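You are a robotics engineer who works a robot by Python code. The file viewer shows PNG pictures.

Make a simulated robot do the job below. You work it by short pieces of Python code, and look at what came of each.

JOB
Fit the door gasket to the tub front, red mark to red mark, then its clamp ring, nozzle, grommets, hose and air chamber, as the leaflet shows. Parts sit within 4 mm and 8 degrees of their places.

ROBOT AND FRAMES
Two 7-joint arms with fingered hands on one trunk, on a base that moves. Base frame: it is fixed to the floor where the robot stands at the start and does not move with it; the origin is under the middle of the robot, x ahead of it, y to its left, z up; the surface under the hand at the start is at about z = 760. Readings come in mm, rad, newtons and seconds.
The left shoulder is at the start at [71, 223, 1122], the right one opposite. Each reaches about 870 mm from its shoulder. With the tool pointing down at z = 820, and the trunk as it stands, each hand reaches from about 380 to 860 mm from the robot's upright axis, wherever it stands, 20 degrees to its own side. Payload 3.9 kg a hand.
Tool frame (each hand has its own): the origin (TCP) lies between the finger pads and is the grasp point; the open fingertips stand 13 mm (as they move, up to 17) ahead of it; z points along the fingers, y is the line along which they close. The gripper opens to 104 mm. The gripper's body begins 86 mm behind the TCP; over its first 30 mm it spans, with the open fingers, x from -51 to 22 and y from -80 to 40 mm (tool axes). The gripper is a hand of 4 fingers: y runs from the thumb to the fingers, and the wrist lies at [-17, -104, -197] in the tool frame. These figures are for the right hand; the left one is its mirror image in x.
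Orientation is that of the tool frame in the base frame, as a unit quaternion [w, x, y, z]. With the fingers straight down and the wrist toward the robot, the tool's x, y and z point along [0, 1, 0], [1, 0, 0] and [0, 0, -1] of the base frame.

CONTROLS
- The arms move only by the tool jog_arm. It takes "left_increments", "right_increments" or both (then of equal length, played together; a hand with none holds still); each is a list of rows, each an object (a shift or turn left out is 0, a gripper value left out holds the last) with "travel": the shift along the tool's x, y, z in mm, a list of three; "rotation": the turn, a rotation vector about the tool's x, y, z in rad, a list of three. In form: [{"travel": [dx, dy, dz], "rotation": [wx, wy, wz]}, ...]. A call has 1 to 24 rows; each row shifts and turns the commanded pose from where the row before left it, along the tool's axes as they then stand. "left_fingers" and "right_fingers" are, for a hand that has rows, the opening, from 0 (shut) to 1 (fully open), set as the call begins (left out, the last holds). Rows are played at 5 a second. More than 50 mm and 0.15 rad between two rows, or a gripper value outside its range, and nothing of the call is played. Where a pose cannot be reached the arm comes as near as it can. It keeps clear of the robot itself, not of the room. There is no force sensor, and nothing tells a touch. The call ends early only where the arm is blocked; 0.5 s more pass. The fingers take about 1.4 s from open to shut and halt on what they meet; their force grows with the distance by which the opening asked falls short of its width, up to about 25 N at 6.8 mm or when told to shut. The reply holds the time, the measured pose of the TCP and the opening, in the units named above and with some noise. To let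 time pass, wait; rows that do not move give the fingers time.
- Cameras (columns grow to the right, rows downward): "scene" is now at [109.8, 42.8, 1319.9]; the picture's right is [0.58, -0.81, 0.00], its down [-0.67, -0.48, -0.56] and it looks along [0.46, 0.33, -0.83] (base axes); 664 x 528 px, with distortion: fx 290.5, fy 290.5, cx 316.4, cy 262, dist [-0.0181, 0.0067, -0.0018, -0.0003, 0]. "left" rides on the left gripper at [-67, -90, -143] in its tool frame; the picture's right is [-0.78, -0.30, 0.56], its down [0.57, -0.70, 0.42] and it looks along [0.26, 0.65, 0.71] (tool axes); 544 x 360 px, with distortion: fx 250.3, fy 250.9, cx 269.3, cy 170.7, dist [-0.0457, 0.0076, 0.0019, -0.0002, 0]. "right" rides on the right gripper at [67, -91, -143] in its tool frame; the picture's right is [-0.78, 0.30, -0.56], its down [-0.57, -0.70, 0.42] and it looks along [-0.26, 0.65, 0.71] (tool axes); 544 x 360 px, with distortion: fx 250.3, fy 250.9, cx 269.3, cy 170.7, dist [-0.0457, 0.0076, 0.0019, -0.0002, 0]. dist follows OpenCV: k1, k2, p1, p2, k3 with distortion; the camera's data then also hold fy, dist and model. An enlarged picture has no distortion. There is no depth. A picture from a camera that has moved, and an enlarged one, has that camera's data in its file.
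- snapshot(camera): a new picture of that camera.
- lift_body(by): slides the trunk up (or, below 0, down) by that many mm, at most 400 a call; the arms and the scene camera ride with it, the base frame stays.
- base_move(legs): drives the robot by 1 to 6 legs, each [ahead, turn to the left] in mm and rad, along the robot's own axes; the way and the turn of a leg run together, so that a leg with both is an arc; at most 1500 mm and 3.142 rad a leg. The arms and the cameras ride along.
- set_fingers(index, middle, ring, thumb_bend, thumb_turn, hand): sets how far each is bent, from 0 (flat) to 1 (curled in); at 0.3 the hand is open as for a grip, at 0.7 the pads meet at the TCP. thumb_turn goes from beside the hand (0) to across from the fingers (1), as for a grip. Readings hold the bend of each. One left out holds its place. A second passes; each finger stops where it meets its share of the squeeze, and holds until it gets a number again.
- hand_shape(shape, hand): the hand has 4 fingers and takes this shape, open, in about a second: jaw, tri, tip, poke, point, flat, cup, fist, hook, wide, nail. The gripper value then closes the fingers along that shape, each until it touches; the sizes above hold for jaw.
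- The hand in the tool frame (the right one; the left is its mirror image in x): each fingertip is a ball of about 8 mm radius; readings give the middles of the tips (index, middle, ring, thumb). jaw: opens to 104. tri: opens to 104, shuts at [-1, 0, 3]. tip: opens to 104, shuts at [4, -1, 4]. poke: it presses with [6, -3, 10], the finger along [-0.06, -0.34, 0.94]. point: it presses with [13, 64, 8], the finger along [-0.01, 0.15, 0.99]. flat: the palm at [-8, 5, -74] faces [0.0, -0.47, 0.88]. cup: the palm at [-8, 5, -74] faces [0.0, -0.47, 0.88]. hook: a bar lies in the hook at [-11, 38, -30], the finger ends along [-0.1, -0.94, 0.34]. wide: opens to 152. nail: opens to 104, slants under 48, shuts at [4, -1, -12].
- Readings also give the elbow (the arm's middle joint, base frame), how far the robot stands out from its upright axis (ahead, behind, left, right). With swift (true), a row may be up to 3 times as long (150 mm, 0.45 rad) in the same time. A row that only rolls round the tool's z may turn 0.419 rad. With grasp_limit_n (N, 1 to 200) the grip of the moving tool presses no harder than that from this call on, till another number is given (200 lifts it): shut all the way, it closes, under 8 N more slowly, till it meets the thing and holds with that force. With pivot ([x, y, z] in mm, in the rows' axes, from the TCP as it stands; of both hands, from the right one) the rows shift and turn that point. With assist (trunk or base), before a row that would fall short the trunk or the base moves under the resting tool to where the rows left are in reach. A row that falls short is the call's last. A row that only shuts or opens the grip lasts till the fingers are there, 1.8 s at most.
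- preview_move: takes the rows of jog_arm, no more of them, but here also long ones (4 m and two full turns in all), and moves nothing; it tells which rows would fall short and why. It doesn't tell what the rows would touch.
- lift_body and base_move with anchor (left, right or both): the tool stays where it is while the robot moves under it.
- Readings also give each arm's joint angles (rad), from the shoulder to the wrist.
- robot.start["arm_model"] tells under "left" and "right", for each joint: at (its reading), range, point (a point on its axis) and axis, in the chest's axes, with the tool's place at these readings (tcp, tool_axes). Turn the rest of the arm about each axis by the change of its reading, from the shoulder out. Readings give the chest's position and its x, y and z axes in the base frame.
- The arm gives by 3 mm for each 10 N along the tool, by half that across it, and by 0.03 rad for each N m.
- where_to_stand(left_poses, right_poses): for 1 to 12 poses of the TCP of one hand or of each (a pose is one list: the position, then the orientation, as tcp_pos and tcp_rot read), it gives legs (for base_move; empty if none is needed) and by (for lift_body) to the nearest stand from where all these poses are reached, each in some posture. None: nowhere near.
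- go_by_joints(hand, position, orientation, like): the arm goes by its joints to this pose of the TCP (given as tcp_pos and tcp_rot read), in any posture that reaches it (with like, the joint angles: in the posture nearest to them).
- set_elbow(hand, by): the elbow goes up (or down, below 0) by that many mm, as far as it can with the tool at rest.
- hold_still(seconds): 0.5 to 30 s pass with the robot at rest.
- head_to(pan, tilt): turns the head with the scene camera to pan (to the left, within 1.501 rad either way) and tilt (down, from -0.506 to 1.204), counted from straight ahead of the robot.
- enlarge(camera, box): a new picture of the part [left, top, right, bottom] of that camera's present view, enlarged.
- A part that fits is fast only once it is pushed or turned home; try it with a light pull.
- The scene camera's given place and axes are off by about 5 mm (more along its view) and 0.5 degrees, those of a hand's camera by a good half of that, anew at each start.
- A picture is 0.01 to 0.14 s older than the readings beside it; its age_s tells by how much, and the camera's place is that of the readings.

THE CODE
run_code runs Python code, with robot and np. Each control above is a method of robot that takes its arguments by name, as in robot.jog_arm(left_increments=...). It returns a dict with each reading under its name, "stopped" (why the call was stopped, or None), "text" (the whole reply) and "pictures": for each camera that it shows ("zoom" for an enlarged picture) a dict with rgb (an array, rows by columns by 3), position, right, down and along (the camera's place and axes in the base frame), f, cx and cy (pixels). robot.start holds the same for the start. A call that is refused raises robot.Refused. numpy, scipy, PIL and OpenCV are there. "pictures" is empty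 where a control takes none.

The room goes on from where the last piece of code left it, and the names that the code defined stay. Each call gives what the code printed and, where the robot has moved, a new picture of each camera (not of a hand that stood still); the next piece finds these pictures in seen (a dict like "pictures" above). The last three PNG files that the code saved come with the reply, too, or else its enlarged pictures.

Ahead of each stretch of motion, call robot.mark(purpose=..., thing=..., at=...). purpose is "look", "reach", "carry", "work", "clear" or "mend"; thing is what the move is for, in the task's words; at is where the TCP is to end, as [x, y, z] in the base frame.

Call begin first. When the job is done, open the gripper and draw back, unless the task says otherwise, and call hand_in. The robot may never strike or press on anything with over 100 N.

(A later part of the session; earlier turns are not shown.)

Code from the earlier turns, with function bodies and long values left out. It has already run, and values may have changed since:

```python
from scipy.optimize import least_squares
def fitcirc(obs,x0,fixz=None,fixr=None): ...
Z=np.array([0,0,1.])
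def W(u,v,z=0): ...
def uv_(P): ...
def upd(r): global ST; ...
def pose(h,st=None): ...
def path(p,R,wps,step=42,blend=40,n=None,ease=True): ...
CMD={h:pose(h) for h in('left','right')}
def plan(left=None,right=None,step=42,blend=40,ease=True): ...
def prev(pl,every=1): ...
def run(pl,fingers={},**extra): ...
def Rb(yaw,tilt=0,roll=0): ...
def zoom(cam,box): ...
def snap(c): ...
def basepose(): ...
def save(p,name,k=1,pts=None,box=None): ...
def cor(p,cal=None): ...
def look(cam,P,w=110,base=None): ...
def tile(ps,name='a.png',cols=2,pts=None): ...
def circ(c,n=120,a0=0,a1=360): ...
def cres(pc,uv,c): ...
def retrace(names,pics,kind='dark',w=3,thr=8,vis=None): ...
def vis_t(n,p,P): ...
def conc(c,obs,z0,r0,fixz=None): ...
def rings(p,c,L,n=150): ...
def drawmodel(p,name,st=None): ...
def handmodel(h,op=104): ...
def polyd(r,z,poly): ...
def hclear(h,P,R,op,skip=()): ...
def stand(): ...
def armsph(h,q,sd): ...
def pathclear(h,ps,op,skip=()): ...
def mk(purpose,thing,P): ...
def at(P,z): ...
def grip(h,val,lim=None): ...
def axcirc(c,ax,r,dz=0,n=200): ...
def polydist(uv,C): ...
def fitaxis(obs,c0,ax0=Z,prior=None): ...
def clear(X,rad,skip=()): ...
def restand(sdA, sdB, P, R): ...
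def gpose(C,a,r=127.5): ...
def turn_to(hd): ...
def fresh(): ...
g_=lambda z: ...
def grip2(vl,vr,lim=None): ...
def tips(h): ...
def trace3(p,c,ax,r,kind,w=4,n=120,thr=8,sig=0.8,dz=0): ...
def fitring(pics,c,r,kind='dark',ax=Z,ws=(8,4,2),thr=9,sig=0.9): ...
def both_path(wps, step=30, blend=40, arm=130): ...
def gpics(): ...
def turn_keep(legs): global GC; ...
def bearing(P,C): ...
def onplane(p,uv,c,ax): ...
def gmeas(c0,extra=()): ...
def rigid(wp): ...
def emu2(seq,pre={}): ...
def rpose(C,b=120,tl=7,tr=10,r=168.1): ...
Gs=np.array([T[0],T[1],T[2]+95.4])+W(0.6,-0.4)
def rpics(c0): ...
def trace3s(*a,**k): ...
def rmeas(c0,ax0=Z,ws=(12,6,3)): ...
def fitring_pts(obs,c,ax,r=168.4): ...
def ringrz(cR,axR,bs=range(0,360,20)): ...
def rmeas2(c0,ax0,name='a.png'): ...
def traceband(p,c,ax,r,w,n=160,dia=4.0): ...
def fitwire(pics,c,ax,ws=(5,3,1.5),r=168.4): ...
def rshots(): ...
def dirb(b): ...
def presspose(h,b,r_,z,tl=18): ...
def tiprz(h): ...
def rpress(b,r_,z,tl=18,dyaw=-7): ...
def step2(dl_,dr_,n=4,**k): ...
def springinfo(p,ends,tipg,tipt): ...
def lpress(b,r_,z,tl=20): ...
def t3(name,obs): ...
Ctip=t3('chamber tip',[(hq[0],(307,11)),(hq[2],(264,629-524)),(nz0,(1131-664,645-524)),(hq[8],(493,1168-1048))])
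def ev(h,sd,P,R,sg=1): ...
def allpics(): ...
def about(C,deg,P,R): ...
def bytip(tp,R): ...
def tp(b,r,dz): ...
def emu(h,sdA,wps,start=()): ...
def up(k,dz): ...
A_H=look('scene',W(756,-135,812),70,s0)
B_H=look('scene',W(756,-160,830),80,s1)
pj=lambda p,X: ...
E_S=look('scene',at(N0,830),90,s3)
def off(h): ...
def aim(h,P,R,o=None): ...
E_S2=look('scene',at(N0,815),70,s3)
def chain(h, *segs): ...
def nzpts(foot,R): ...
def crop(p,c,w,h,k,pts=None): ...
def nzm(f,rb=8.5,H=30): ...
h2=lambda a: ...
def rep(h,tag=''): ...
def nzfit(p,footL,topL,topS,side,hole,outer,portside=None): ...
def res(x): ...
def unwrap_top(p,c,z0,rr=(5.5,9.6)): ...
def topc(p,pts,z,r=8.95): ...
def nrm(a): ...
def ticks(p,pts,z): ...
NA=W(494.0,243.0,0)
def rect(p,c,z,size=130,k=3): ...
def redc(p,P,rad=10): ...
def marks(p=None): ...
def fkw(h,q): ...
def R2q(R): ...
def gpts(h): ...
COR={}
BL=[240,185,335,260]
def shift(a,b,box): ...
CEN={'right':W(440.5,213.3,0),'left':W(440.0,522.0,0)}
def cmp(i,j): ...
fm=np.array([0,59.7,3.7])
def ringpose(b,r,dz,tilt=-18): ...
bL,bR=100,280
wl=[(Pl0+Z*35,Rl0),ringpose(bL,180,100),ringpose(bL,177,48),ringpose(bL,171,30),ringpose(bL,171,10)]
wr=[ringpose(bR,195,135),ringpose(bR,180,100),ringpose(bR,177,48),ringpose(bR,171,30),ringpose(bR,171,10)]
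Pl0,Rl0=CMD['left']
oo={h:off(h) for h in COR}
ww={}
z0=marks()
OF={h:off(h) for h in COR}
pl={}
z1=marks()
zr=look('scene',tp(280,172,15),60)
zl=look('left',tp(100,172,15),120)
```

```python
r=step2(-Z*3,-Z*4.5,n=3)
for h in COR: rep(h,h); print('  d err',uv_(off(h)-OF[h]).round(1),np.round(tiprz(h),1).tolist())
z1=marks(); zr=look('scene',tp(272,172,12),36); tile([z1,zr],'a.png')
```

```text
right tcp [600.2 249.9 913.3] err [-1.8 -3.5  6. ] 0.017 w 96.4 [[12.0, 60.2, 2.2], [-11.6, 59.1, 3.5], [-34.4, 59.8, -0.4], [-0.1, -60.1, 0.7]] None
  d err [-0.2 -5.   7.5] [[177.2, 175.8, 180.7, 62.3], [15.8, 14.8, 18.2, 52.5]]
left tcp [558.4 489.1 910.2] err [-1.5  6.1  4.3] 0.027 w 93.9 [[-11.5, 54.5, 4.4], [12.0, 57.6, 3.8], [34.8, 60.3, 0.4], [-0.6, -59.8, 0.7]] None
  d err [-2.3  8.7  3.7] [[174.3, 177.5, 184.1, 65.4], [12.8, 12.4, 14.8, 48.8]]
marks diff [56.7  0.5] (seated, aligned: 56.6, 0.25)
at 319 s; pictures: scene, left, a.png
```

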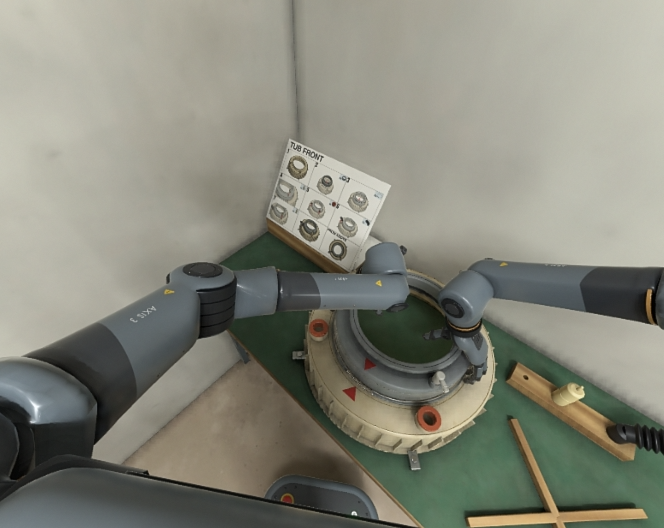

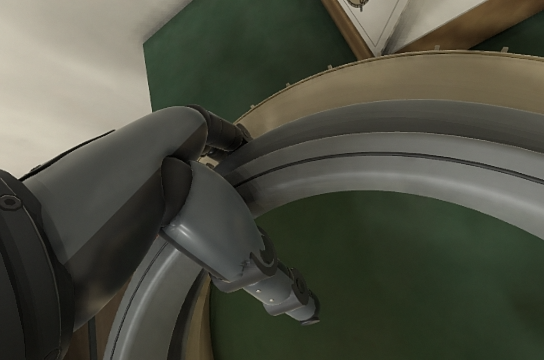

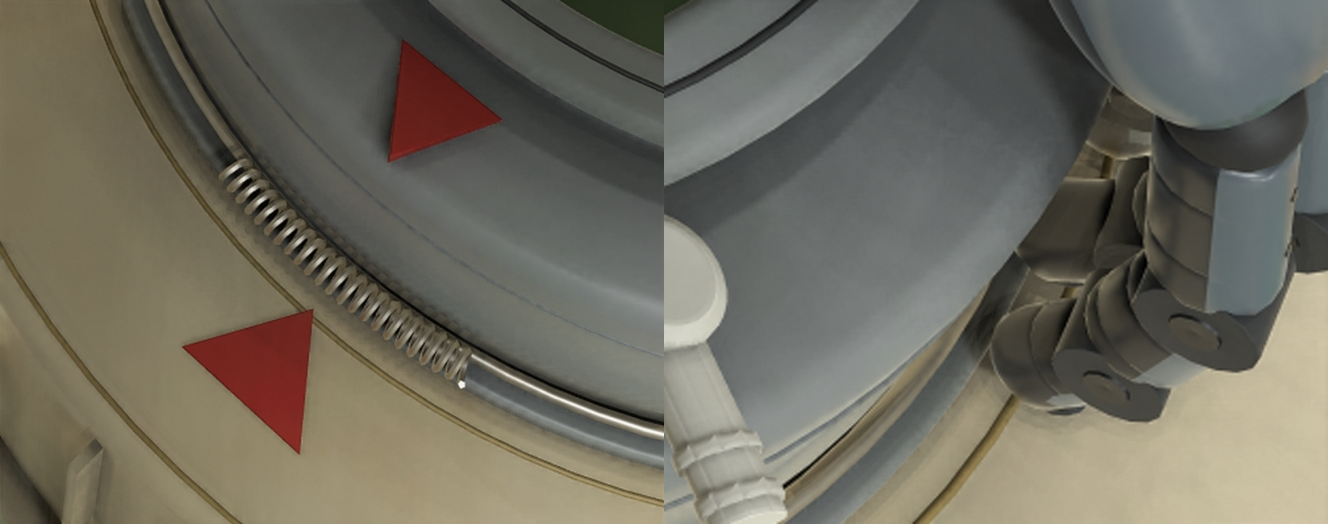

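```python
r=step2(dirb(bL)*5.2+Z*3.5,dirb(bR)*1.8+Z*7,n=3)
def st2():
    for h,b in(('left',bL),('right',bR)):
        d=off(h)-OF[h]; print(' ',h,'radial',round(d@dirb(b),1),'z',round(d[2],1),np.round(tiprz(h),1)[:,:3].tolist())
st2(); sb=snap('scene'); cpx=pj(sb,tp(182,172,8)); SB=[int(cpx[0]-22),int(cpx[1]-17),int(cpx[0]+22),int(cpx[1]+17)]
SZ_=[zoom('scene',SB)]
for k in range(2):
    r=step2(Z*1.7,Z*1.7,n=1); st2(); SZ_.append(zoom('scene',SB))
tile(SZ_,'a.png')
```

```text
left radial 4.6 z 1.4 [[172.6, 178.1, 184.5], [14.9, 13.2, 15.6]]
  right radial 4.2 z 1.9 [[178.0, 177.1, 181.6], [16.3, 15.1, 18.9]]
  left radial 4.5 z 1.8 [[172.6, 180.0, 184.3], [16.9, 13.8, 17.6]]
  right radial 3.0 z 1.7 [[177.8, 175.8, 180.2], [17.5, 16.6, 20.4]]
  left radial 6.0 z -0.3 [[173.5, 181.5, 185.8], [15.1, 13.3, 17.1]]
  right radial 3.3 z 2.7 [[178.0, 175.0, 180.6], [20.1, 18.5, 23.0]]
at 326 s; pictures: scene, right, left, a.png
```

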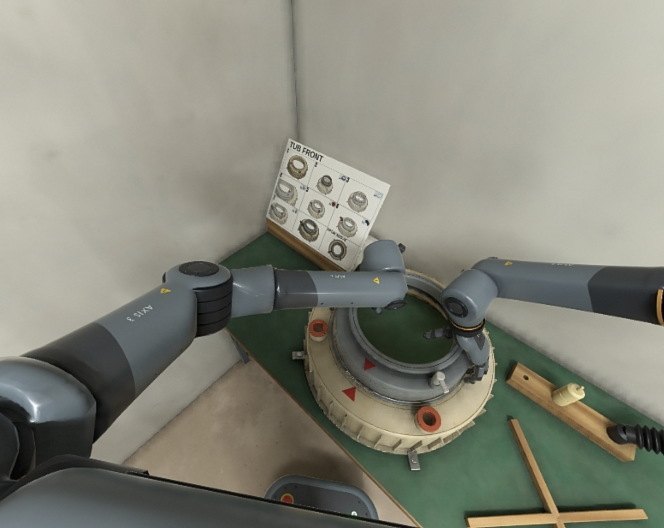

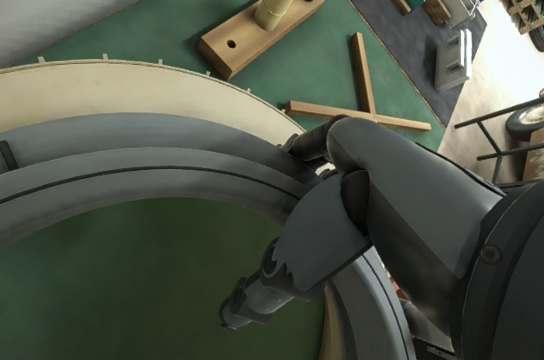

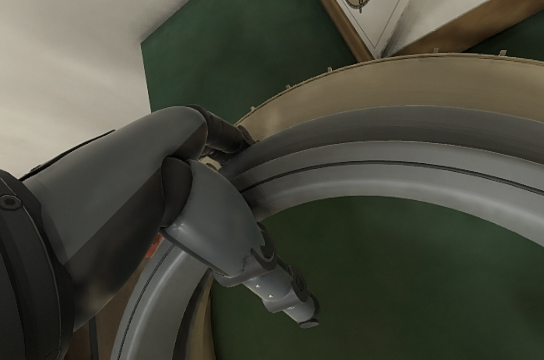

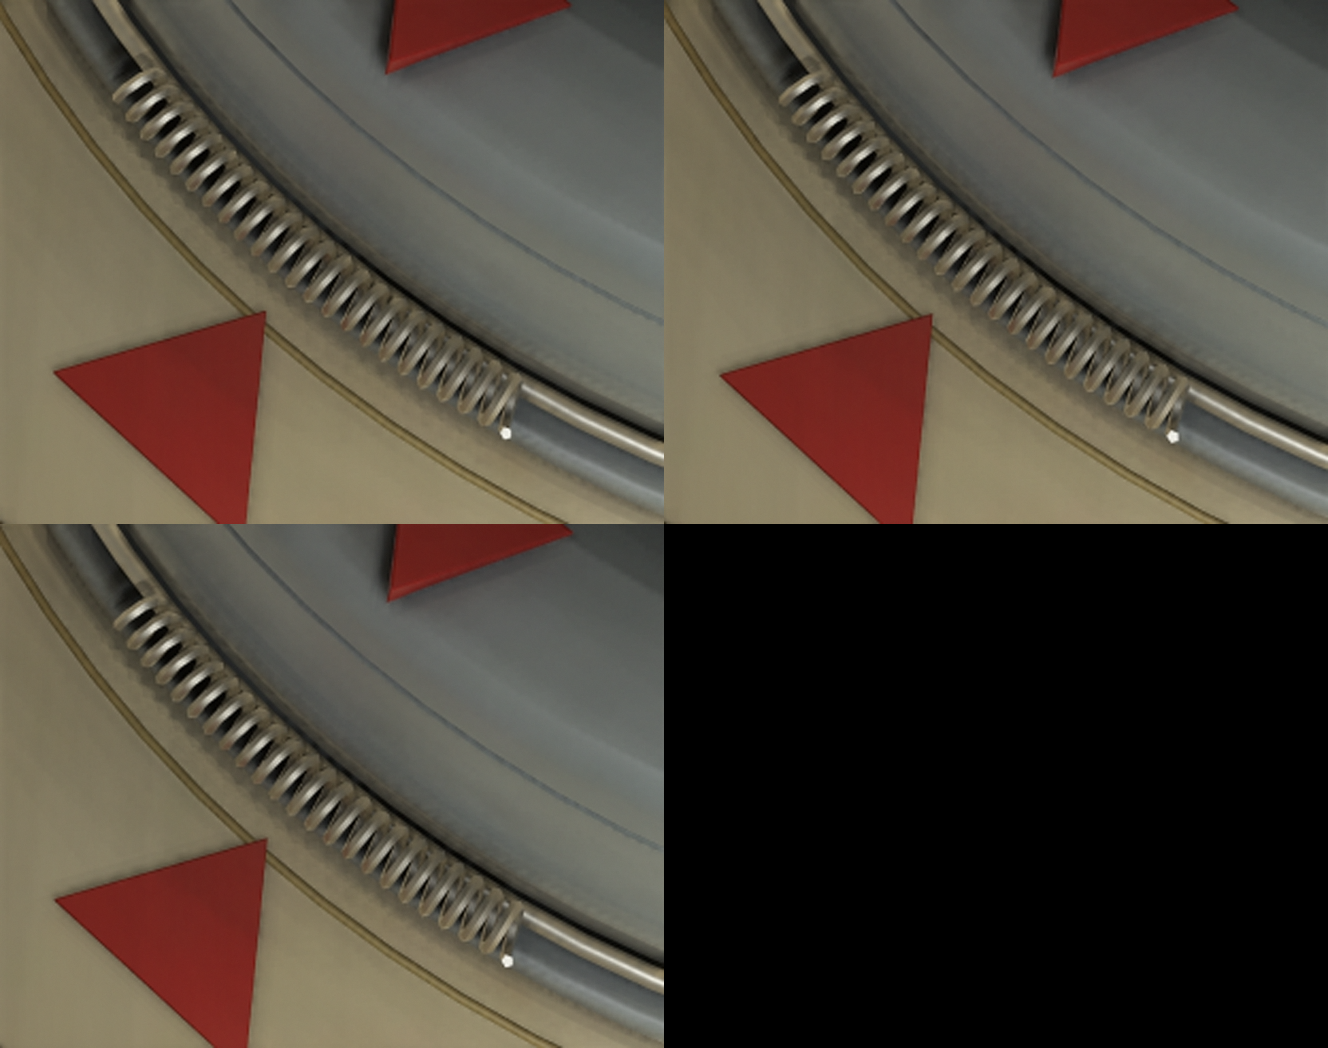

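```python
mk('clear','clamp ring',ringpose(bR,190,135)[0])
ww={}
for h,b in(('left',bL),('right',bR)):
    P0,R0=CMD[h]; o=OF[h]
    ww[h]=[(P0+dirb(b)*9+Z*3,R0),aim(h,*ringpose(b,184,60),o),aim(h,*ringpose(b,186,125,-10),o)]
RNt=Rb(-60); RGl=Rb(50)
ww['right']+= [(at(NA,1040)-RNt@np.array([0,-21.5,0]),RNt)]
ww['left']+= [(at(CEN['left'],1000),RGl)]
pl={}
for h in COR:
    P0,R0=CMD[h]; pl[h]=[ww[h][0]]+path(*ww[h][0],ww[h][1:],n=11,blend=15)
print(prev(pl).split('\n')[0],[round(min(hclear(h,P,R,104) for P,R in pl[h][1:]),1) for h in COR])
r=run(pl)
r=upd(robot.hand_shape(shape='tri',hand='right')); r=upd(robot.hand_shape(shape='tri',hand='left'))
oo={h:off(h) for h in COR}
mk('work','nozzle',at(NA,1005)-RNt@np.array([0,-21.5,0]))
pl={'right':path(*CMD['right'],[aim('right',at(NA,1013)-RNt@np.array([0,-21.5,0]),RNt)],n=6),
    'left':path(*CMD['left'],[aim('left',at(CEN['left'],932)-RGl@np.array([0.5,-1.0,0]),RGl)],n=6)}
r=run(pl,{'right':0.25,'left':0.21})
for h in COR: rep(h,h)
print('thumb',uv_(tips('right')[3]).round(1),uv_(NA))
a=look('right',at(NA,985),130); b=zoom('left',[234,175,354,275]); tile([a,b],'a.png',2,[pj(a,np.r_[circ(np.r_[at(NA,990.5),6.8],20),circ(np.r_[at(NA,960.5),10.5],30)]),pj(b,circ(np.r_[at(CEN['left'],909.3),13.6],30))])
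```

```text
every row is in reach [np.float64(9.7), np.float64(12.4)]
right tcp [ 505.4  224.1 1013.1] err [-1.3 -0.6  1.4] 0.002 w 26.0 [[8.9, 19.9, 4.5], [-11.0, 20.7, 3.3], [-30.0, -7.4, -55.5], [0.2, -20.8, 2.8]] None
left tcp [442.5 522.2 931.6] err [ 1.5 -0.2  0.6] 0.001 w 24.4 [[-8.3, 15.0, 3.3], [10.9, 15.9, 3.0], [29.5, -6.1, -55.4], [-1.4, -17.3, 1.8]] None
thumb [ 495.1  242.2 1010.3] [494. 243.   0.]
at 335 s; pictures: scene, right, left, a.png
```

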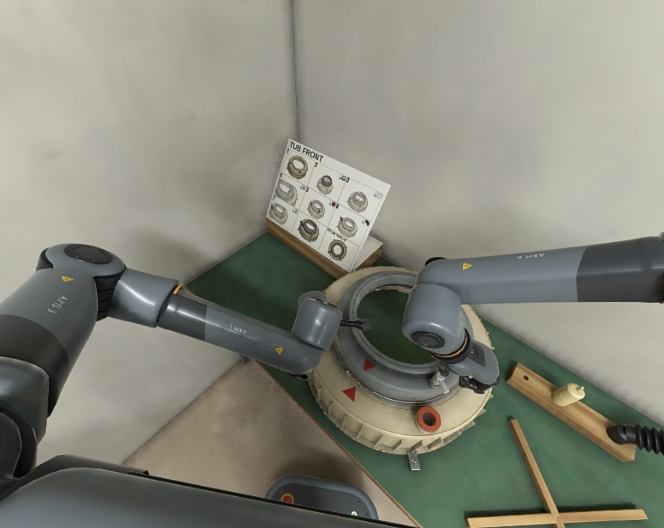

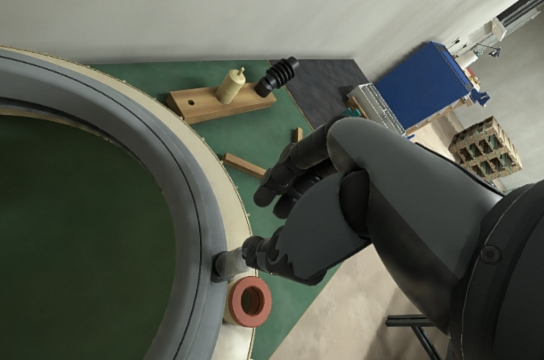

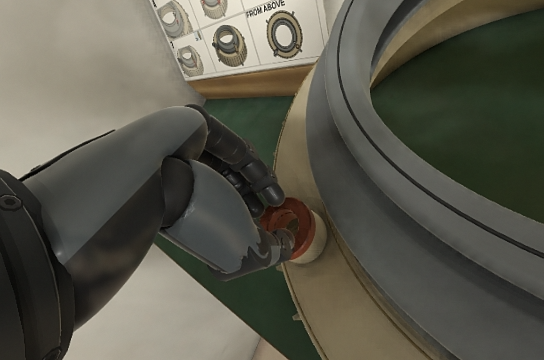

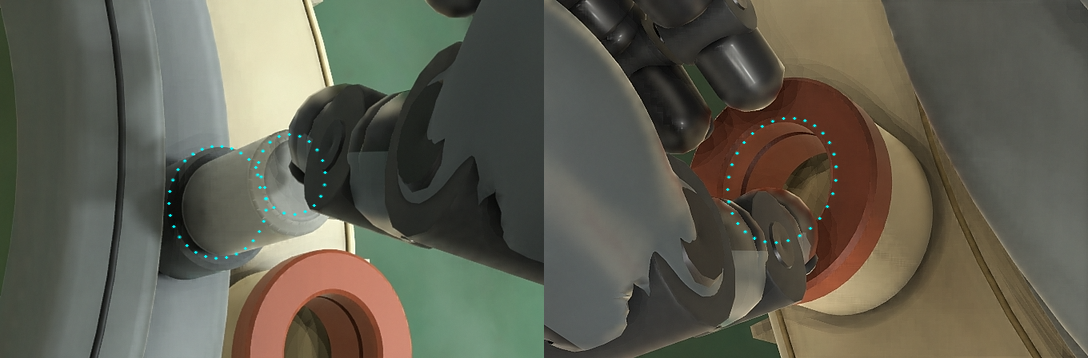

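```python
OF={h:off(h) for h in COR}; P0,R0=CMD['right']; d=W(-1.2,1.0)
r=run({'right':[(P0+d-Z*z,R0) for z in(3,6.5,9.5,12,14.5)]}); rep('right'); print('d err',uv_(off('right')-OF['right']).round(1),'thumb',uv_(tips('right')[3]).round(1))
a=look('right',at(NA,985),130); save(a,'a.png',2,pj(a,np.r_[circ(np.r_[at(NA,990.5),6.8],20),circ(np.r_[at(NA,960.5),10.5],30)]))
```

```text
tcp [ 503.2  226.9 1005.9] err [-2.3  1.3  8.7] 0.016 w 27.5 [[8.4, 20.9, 4.6], [-11.6, 20.6, 4.3], [-30.4, -6.9, -54.1], [-0.3, -19.8, 1.7]] None
d err [-0.9  1.8  7.3] thumb [ 493.1  243.9 1004.5]
at 336 s; pictures: scene, right, a.png
```

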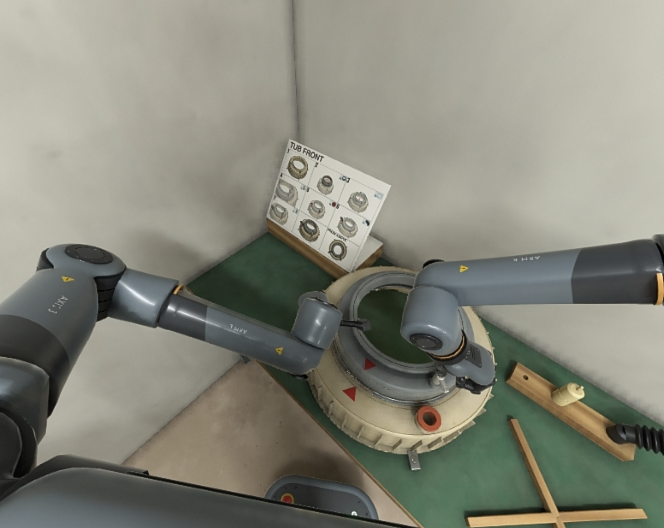

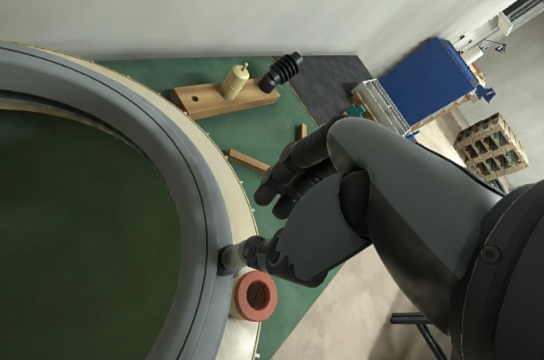

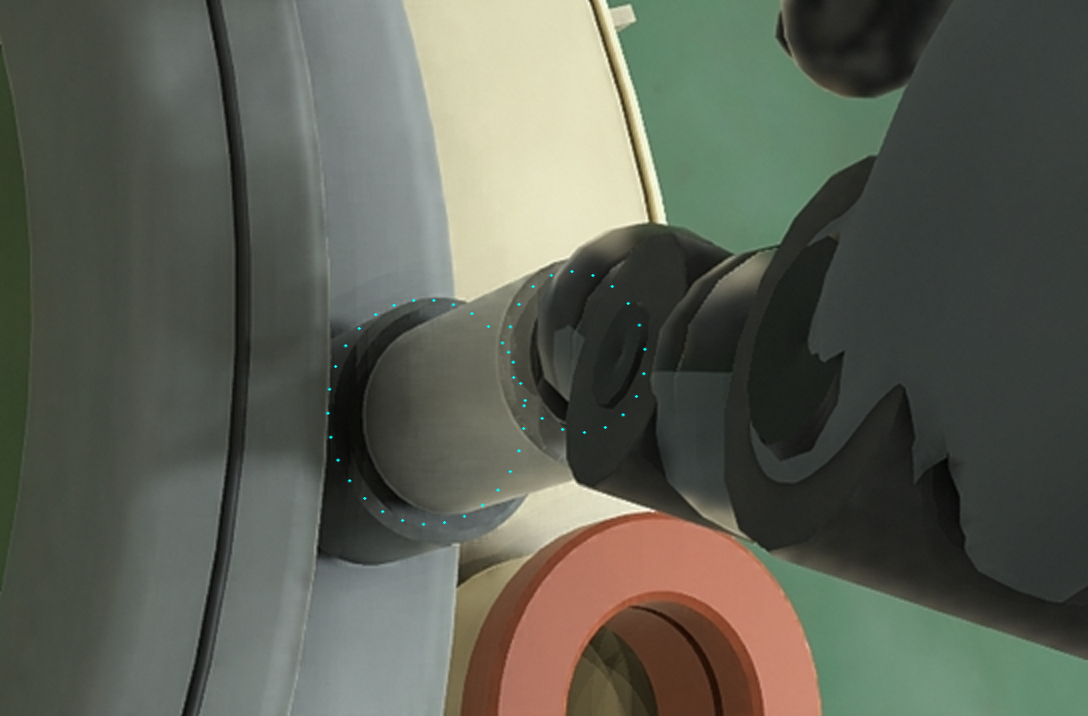

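```python
P0,R0=CMD['right']; d=W(-0.5,1.1)
r=run({'right':[(P0+d*f-Z*z,R0) for f,z in((0.5,2.5),(1,5),(1,7.3),(1,7.3),(1,7.3))]}); rep('right'); print('d err',uv_(off('right')-OF['right']).round(1),'thumb',uv_(tips('right')[3]).round(1))
a=look('right',at(NA,985),130); marks()
P0,R0=CMD['right']; RGr=Rb(-70,0,4); o=OF['right']
tg=at(CEN['right'],931)-RGr@np.array([-0.5,0,0])-o
w=[(P0+Z*30,R0),(at(tg,1020)+W(-6,-7),RGr),(tg+Z*40+W(-3,-3),RGr),(tg,RGr)]
ps=[(P0+Z*8,R0),(P0+Z*20,R0)]+path(P0+Z*20,R0,w,step=30,blend=10)
print([round(hclear('right',P,R,24)) for P,R in ps])
save(a,'a.png',2)
```

```text
tcp [ 503.3  227.  1005.7] err [-1.7  0.3 15.8] 0.028 w 27.3 [[8.4, 20.9, 4.6], [-11.6, 20.6, 4.3], [-30.4, -6.9, -54.1], [-0.1, -20.0, 1.7]] None
d err [-0.4  0.8 14.4] thumb [ 493.2  244.4 1004.5]
marks diff [56.4  0.4] (seated, aligned: 56.6, 0.25)
[-3, 9, 19, 22, 28, 21, 21, 24, 15]
at 338 s; pictures: scene, a.png
```

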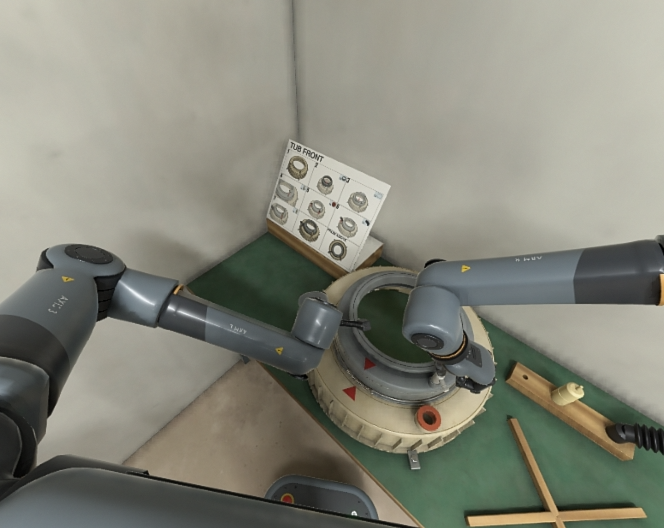

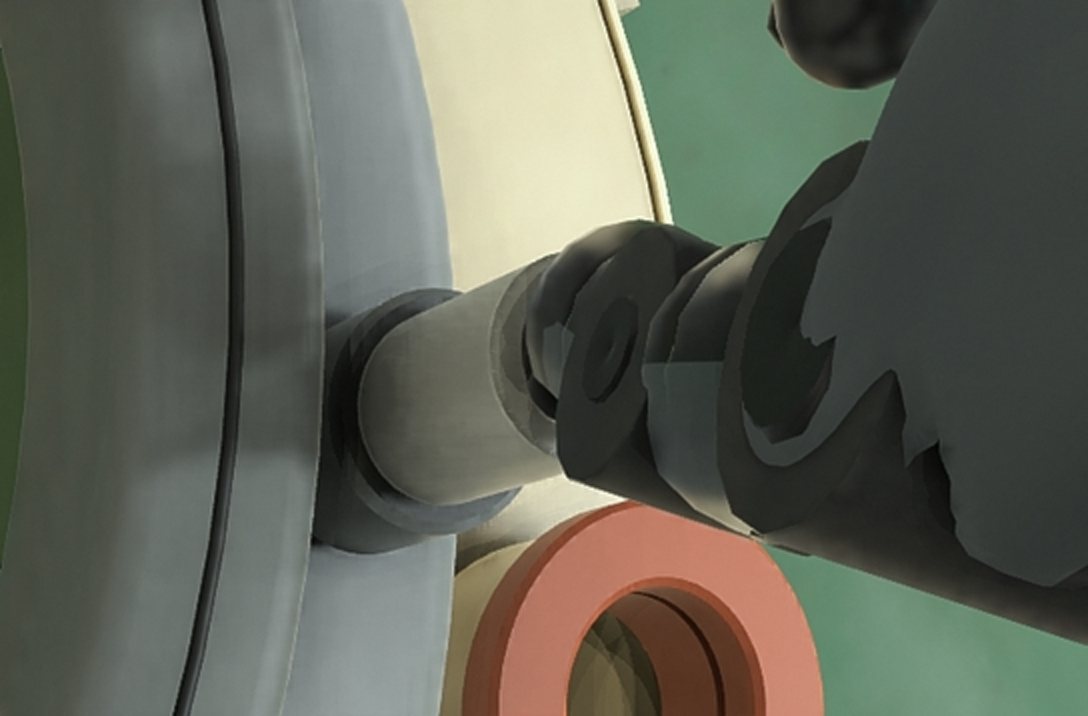

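```python
mk('work','grommets',at(CEN['right'],925))
Pl0,Rl0=CMD['left']; n=len(ps); dl=W(-1.8,-0.4)
r=run({'right':ps,'left':[(Pl0+dl*(i+1)/n,Rl0) for i in range(n)]},{'right':0.225})
def tr(h): return np.hypot(*(tips(h)[[0,1,3]]-CEN[h])[:,:2].T).round(1),tips(h)[[0,1,3],2].round(1)
for h in COR: rep(h,h); print(tr(h))
OF={h:off(h) for h in COR}; pl={}; ok=True
for h in COR:
    P0,R0=CMD[h]; X=tips(h)[[0,1,3]]; c=fitc=least_squares(lambda x:np.hypot(X[:,0]-x[0],X[:,1]-x[1])-x[2],[CEN[h][0],CEN[h][1],18]).x
    d=CEN[h]-np.r_[c[:2],0]; dz=X[:,2].mean()-921.5; print(h,uv_(d).round(1),c[2].round(1),dz.round(1)); ok&=np.linalg.norm(d)<5 and 1<dz<12
    pl[h]=[(P0+d-Z*z,R0) for z in(dz*0.4,dz,dz+4,dz+8,dz+12,dz+16.5,dz+16.5,dz+16.5,dz+16.5)]
if ok:
    r=run(pl)
    for h in COR: rep(h,h); print('  d err',uv_(off(h)-OF[h]).round(1),tr(h))
tile([zoom('right',[190,185,310,285]),zoom('left',[234,175,354,275])],'a.png')
```

```text
right tcp [443.3 214.5 930.3] err [1.  0.4 0.7] 0.005 w 22.8 [[9.1, 18.8, 3.5], [-11.0, 20.2, 4.5], [-30.4, -6.9, -54.1], [-0.7, -20.4, 3.3]] None
(array([22.4, 21.4, 20.7]), array([927.4, 925. , 927. ]))
left tcp [440.  520.9 931.4] err [ 0.8 -1.2  0.4] 0.002 w 21.6 [[-8.9, 18.2, 3.7], [11.1, 19.3, 3.3], [30.2, -6.6, -54.3], [0.1, -20.2, 2.8]] None
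(array([19.9, 21.1, 21.1]), array([927.7, 928.1, 928.6]))
right [-1.2  0.2  0. ] 21.3 5.0
left [ 1.2 -0.6  0. ] 20.8 6.6
right tcp [440.9 215.  924. ] err [-0.2  0.8 15.8] 0.024 w 27.0 [[8.3, 19.4, 2.8], [-11.0, 19.0, 1.9], [-29.3, -6.8, -54.7], [-0.3, -21.7, 3.0]] None
  d err [-1.2  0.3 15.2] (array([20.3, 20.1, 23.1]), array([922.3, 921.6, 920.5]))
left tcp [441.4 520.8 923.7] err [ 0.9 -0.7 15.8] 0.026 w 24.0 [[-8.0, 17.4, 3.9], [11.5, 13.9, 2.3], [29.9, -7.1, -61.0], [0.7, -20.9, 3.1]] None
  d err [ 0.1  0.5 15.4] (array([20. , 16.9, 20.9]), array([920.3, 921.5, 920.1]))
at 342 s; pictures: scene, right, left, a.png
```

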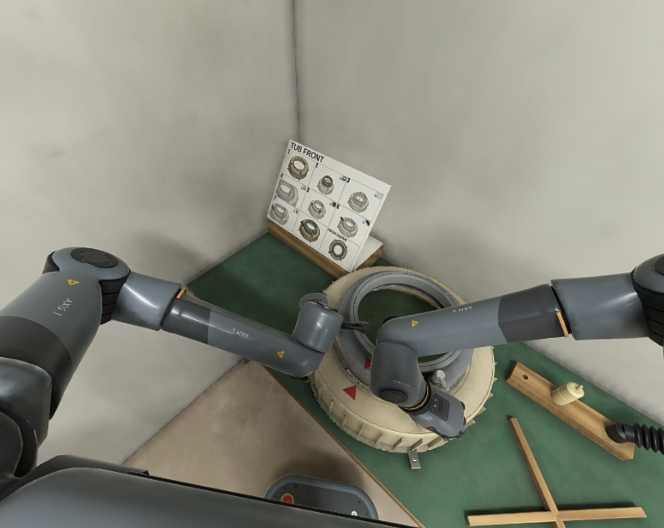

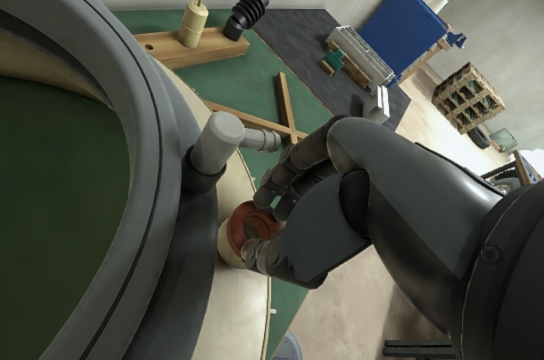

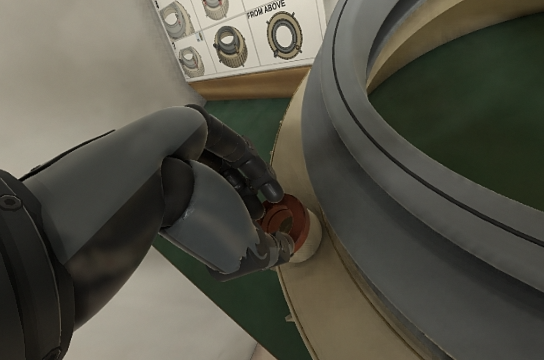

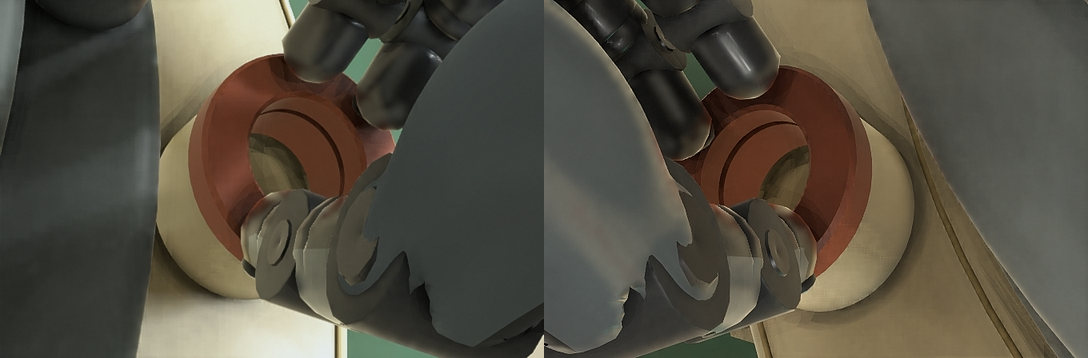

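```python
P0,R0=CMD['right']; Pl0,Rl0=CMD['left']
r=step2(Z*20,Z*20,n=3); 
P0,R0=CMD['right']
r=run({'left':[CMD['left']]*4,'right':path(P0,R0,[(P0+Z*92+W(-5,-6),R0)],n=4)},{'left':0.5})
tg=W(441.6,522.6,910.5)-OF['left']; Pl0,Rl0=CMD['left']
r=run({'left':[(at(tg,Pl0[2]-6),Rl0),(tg+Z*2,Rl0),(tg-Z*2,Rl0),(tg,Rl0)]}); rep('left'); oL=off('left')
QL=[zoom('left',BL)]; r=grip('left',0,9); rep('left'); QL.append(zoom('left',BL))
def cl(i,j): print('L grommet',shift(QL[i],QL[j],(130,50,260,120)),'port',shift(QL[i],QL[j],(372,80,440,300)),'d err',uv_(off('left')-oL).round(1))
cl(0,1)
for k in range(3):
    r=step2(Z*1.2,None,n=1); QL.append(zoom('left',BL)); cl(1,len(QL)-1)
tile(QL,'a.png')
```

```text
tcp [439.4 522.2 911.4] err [-1.3 -1.6  1.3] 0.002 w 50.3 [[-9.9, 33.4, 4.2], [10.7, 34.2, 3.6], [29.9, -7.4, -54.2], [0.0, -33.7, 3.9]] None
 tcp [439.4 522.1 911.3] err [-1.4 -1.6  1.2] 0.002 w 39.4 [[-9.3, 26.9, 3.5], [11.2, 28.1, 4.1], [29.9, -7.2, -58.7], [-0.1, -29.2, 3.3]] None
L grommet (-2, -1, 0.91) port (-1, -1, 0.98) d err [-0.  -0.1 -0.1]
L grommet (1, 2, 0.96) port (4, 2, 0.91) d err [-0.   0.3 -0.8]
L grommet (2, 1, 0.9) port (7, 3, 0.89) d err [ 0.2  0.4 -1.8]
L grommet (1, 2, 0.95) port (8, 5, 0.88) d err [ 2.6  1.4 -2. ]
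at 350 s; pictures: scene, right, left, a.png
```

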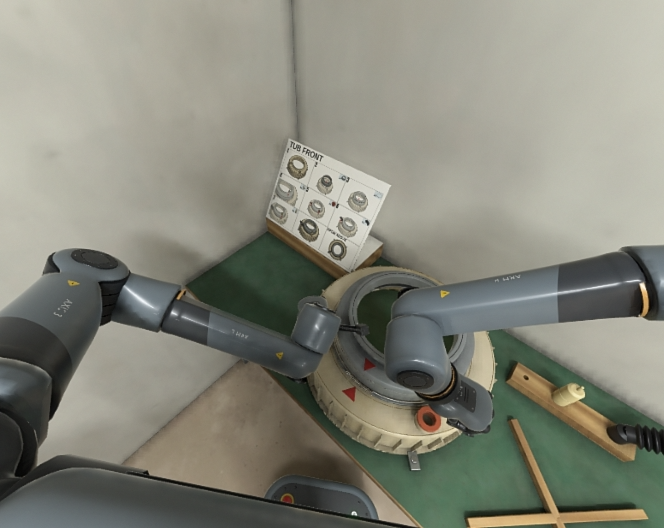

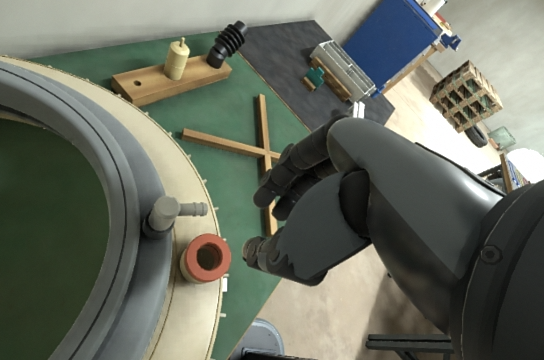

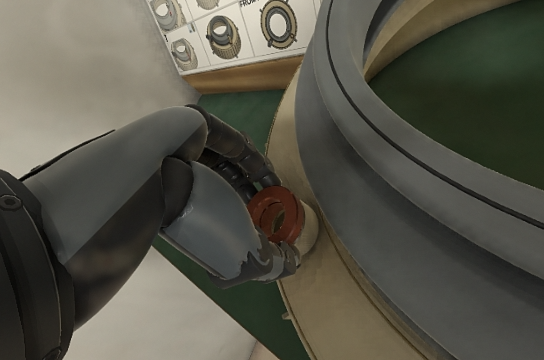

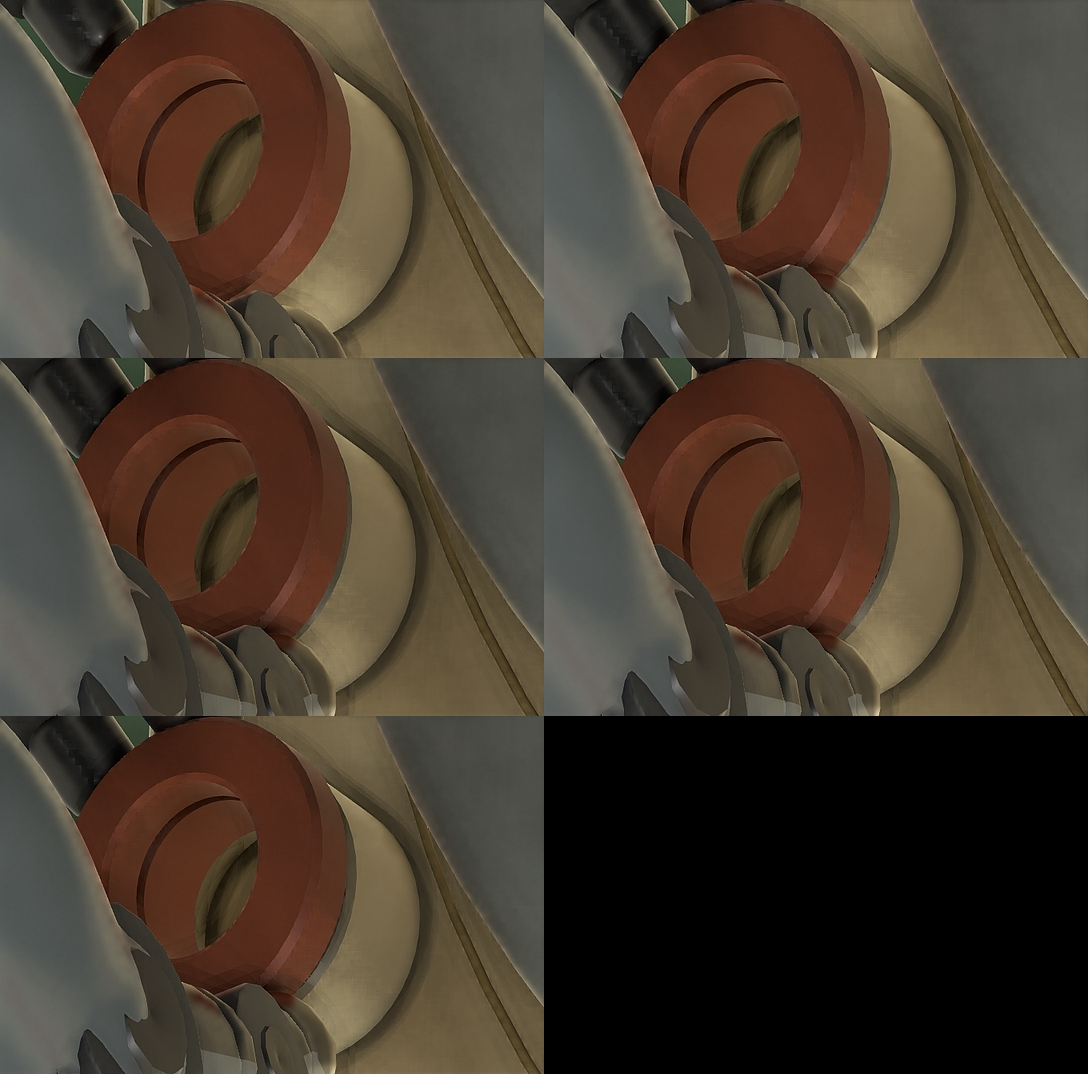

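```python
Pl0,Rl0=CMD['left']
r=run({'left':[(Pl0+W(0.5,0.3)-Z*z,Rl0) for z in(3.5,7,10,11.5,11.5,8,4.5)]}); rep('left'); r=grip('left',0.5); rep('left'); g_=zoom('left',BL)
sA=snap('scene'); rA=snap('right')
Hs=zoom('scene',[598,408,664,462]); Hr=look('right',W(756,-155,830),70,rA); Cs=look('scene',at(Ctip,830),56,sA); Cr=look('right',at(Ctip,830),70,rA)
tile([Hs,Hr,B_H,g_],'a.png'); tile([Cs,Cr],'b.png')
```

```text
tcp [442.4 522.4 909. ] err [ 1.2 -1.7 -0.2] 0.002 w 40.4 [[-8.8, 25.8, 4.2], [10.7, 27.4, 2.8], [29.5, -4.9, -63.9], [-0.3, -30.5, 3.2]] None
 tcp [441.9 523.8 909.5] err [ 0.6 -0.3  0.3] 0.002 w 51.8 [[-10.0, 34.0, 3.5], [10.4, 33.8, 3.0], [29.6, -7.1, -56.3], [0.0, -35.5, 3.4]] None
at 353 s; pictures: scene, left, a.png, b.png
```

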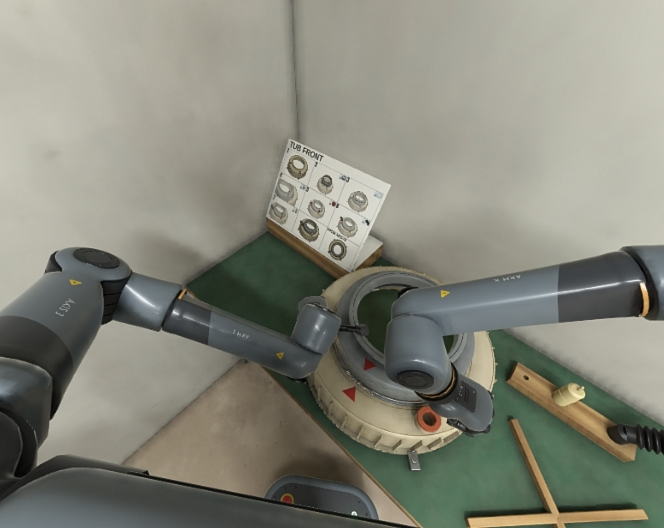

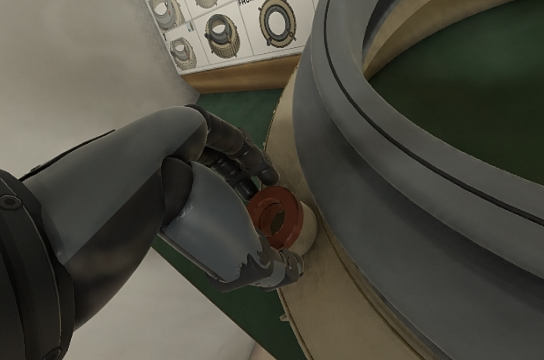

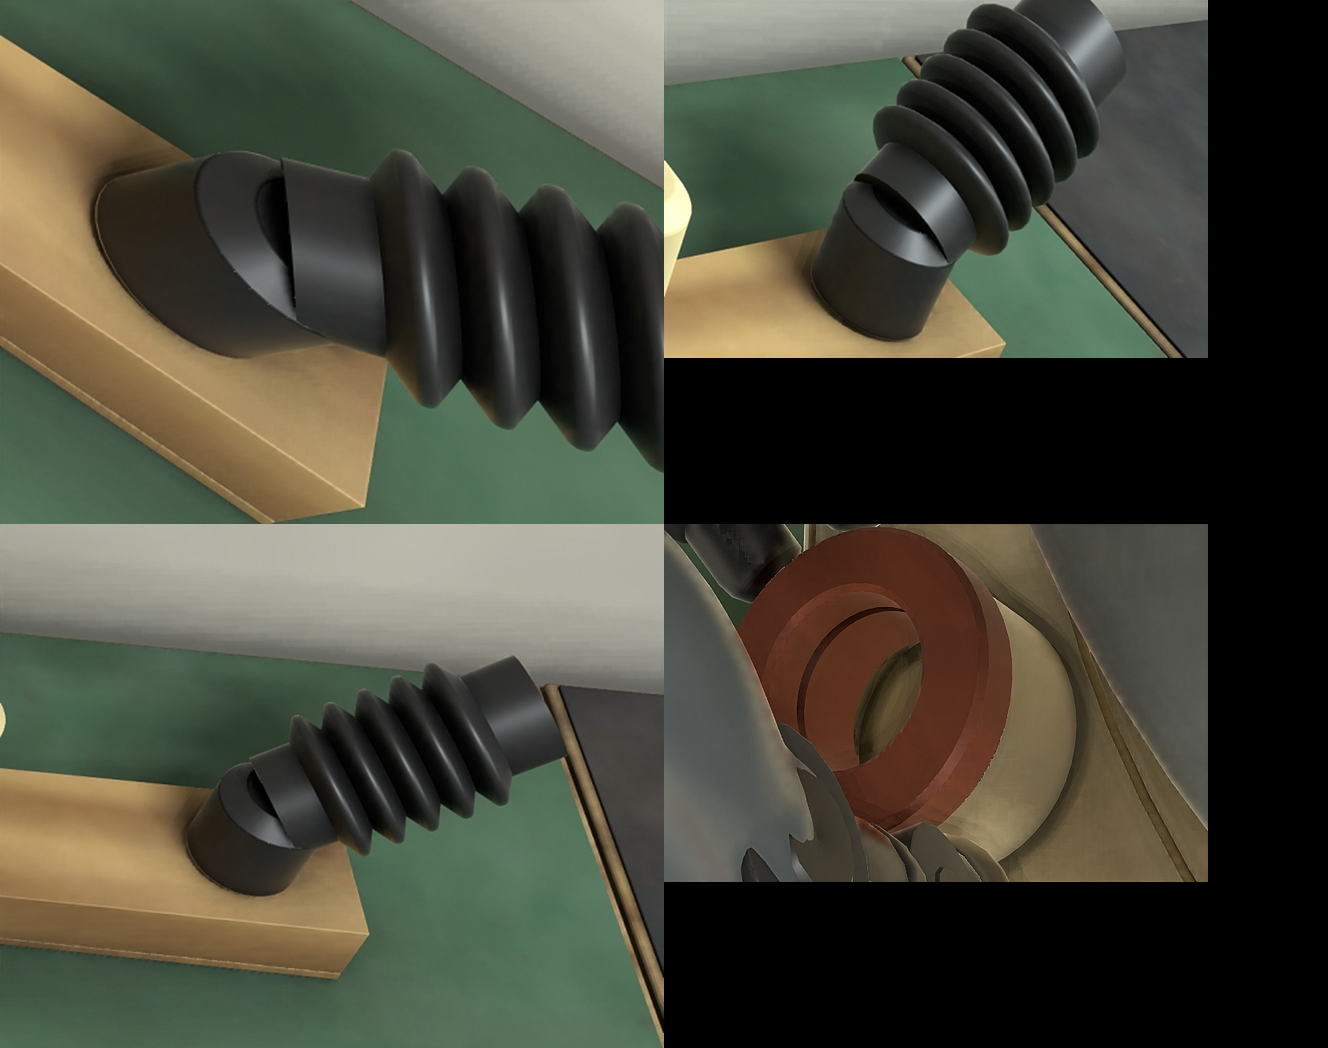

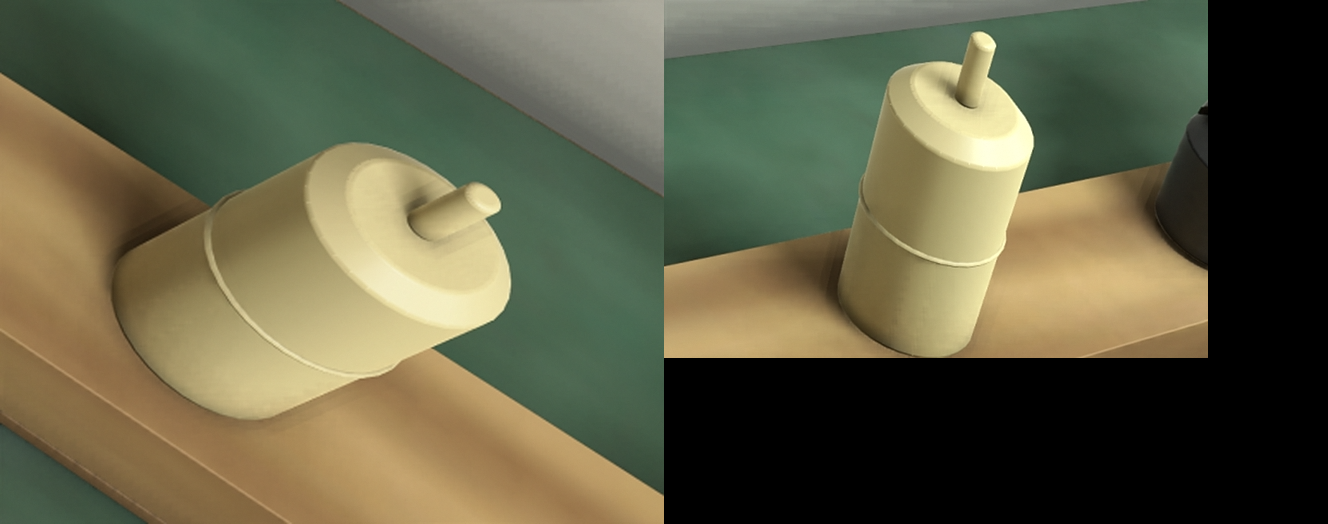

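```python
bot=[(cor(Hs),[(98,205),(100,240),(125,290),(170,332),(215,353),(245,356)]),(cor(Hr),[(149,275),(155,300),(180,325),(215,340),(245,336)]),(cor(B_H),[(189,315),(200,345),(230,365),(262,371),(285,362)])]
top=[(cor(Hs),[(222,153),(200,170),(196,200),(215,245),(255,295),(300,325)]),(cor(Hr),[(182,195),(183,215),(205,243),(240,261),(275,265)]),(cor(B_H),[(245,240),(222,255),(219,280),(240,307),(275,322),(305,324)])]
for nm,ob,z in(('bot',bot,786),('top',top,815)):
    c,e=fitcirc(ob,np.r_[W(756,-123,z),20]); print(nm,uv_(c[:3]).round(1),c[3].round(1),np.abs(e).mean().round(2))
c,e=fitcirc(bot,np.r_[W(756,-123,786),20],fixz=786.5); print('bot@786.5',uv_(c[:3]).round(1),c[3].round(1))
mid=lambda a,b:(np.array(a,float)+b)/2
rs={'Hs':[((400,149),(431,408)),((472,166),(508,430)),((548,184),(587,451))],'Hr':[((215,112),(338,248)),((238,86),(363,226)),((262,60),(386,203)),((286,35),(409,180)),((309,10),(432,153))],'B':[((294,192),(366,331)),((328,179),(401,319)),((361,165),(435,307)),((395,152),(470,294)),((429,139),(506,281))]}
RP=[]
for i in range(5):
    ob=[(Hr,mid(*rs['Hr'][i])),(B_H,mid(*rs['B'][i]))]+([(Hs,mid(*rs['Hs'][i]))] if i<3 else [])
    RP.append(t3('ridge%d'%i,ob))
RP=np.array(RP); dd=RP[-1]-RP[0]; print('bearing',bearing(RP[-1],RP[0]),'elev',np.degrees(np.arctan2(dd[2],np.hypot(*dd[:2]))))
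pc=cor(B_H); dep=(RP[2]-pc['position'])@pc['along']; print('ridge r',np.hypot(74,142)/2*dep/B_H['f'],'cuff r',np.hypot(51,100)/2*dep/B_H['f'])
Ct=t3('chamber tip',[(Cs,(483,197)),(Cr,(318,41)),(A_H,(21,102))])
```

```text
bot [ 757.4 -144.9  784.3] 18.5 0.37
top [ 756.6 -145.   816. ] 19.0 0.54
bot@786.5 [ 756.2 -143.7  786.5] 18.9
ridge0 [ 760.4 -161.7  825.6] [0.9, 0.6, 0.7]
ridge1 [ 762.2 -171.1  832. ] [0.8, 0.3, 0.5]
ridge2 [ 763.9 -180.3  838.7] [0.6, 0.3, 0.5]
ridge3 [ 765.7 -189.4  845.4] [0.3, 0.3]
ridge4 [ 767.7 -198.9  852.1] [0.5, 0.5]
bearing -78.91356184919486 elev 35.01768877042594
ridge r 28.17328071053775 cuff r 19.750628392301692
chamber tip [756.9 -23.  872.7] [0.4, 0.2, 0.2]
at 353 s; pictures: none, as the robot has not moved
```

```python
def trimodel(h,op):
    S=handmodel(h,op).copy()
    if h=='left': S[:,0]*=-1
    S=S[~((np.abs(S[:,0]+36)<0.1)&(S[:,2]>-79))]; E=[]
    for a,b,r0,r1 in(((-35,26,-80),(-35,5,-40),13,11),((-35,5,-40),(-33,-19,-47),11,9),((-33,-19,-47),(-30,-7,-58),9,8)):
        for t in np.linspace(0,1,4): E.append(list(np.array(a)*(1-t)+np.array(b)*t)+[r0*(1-t)+r1*t])
    S=np.r_[S,np.array(E)]
    if h=='left': S[:,0]*=-1
    return S
def handpts(p,h,op):
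    P,R=pose(h,p['st']); S=trimodel(h,op); return pj(p,S[S[:,2]>-85,:3]@R.T+P)
zA=look('scene',pose('right')[0]+Z*40,110,sA)
tile([E_S,E_S2,zA],'a.png',2,[handpts(E_S,'right',34),handpts(E_S2,'right',10),handpts(zA,'right',24)])
```

```text
at 353 s; pictures: a.png
```

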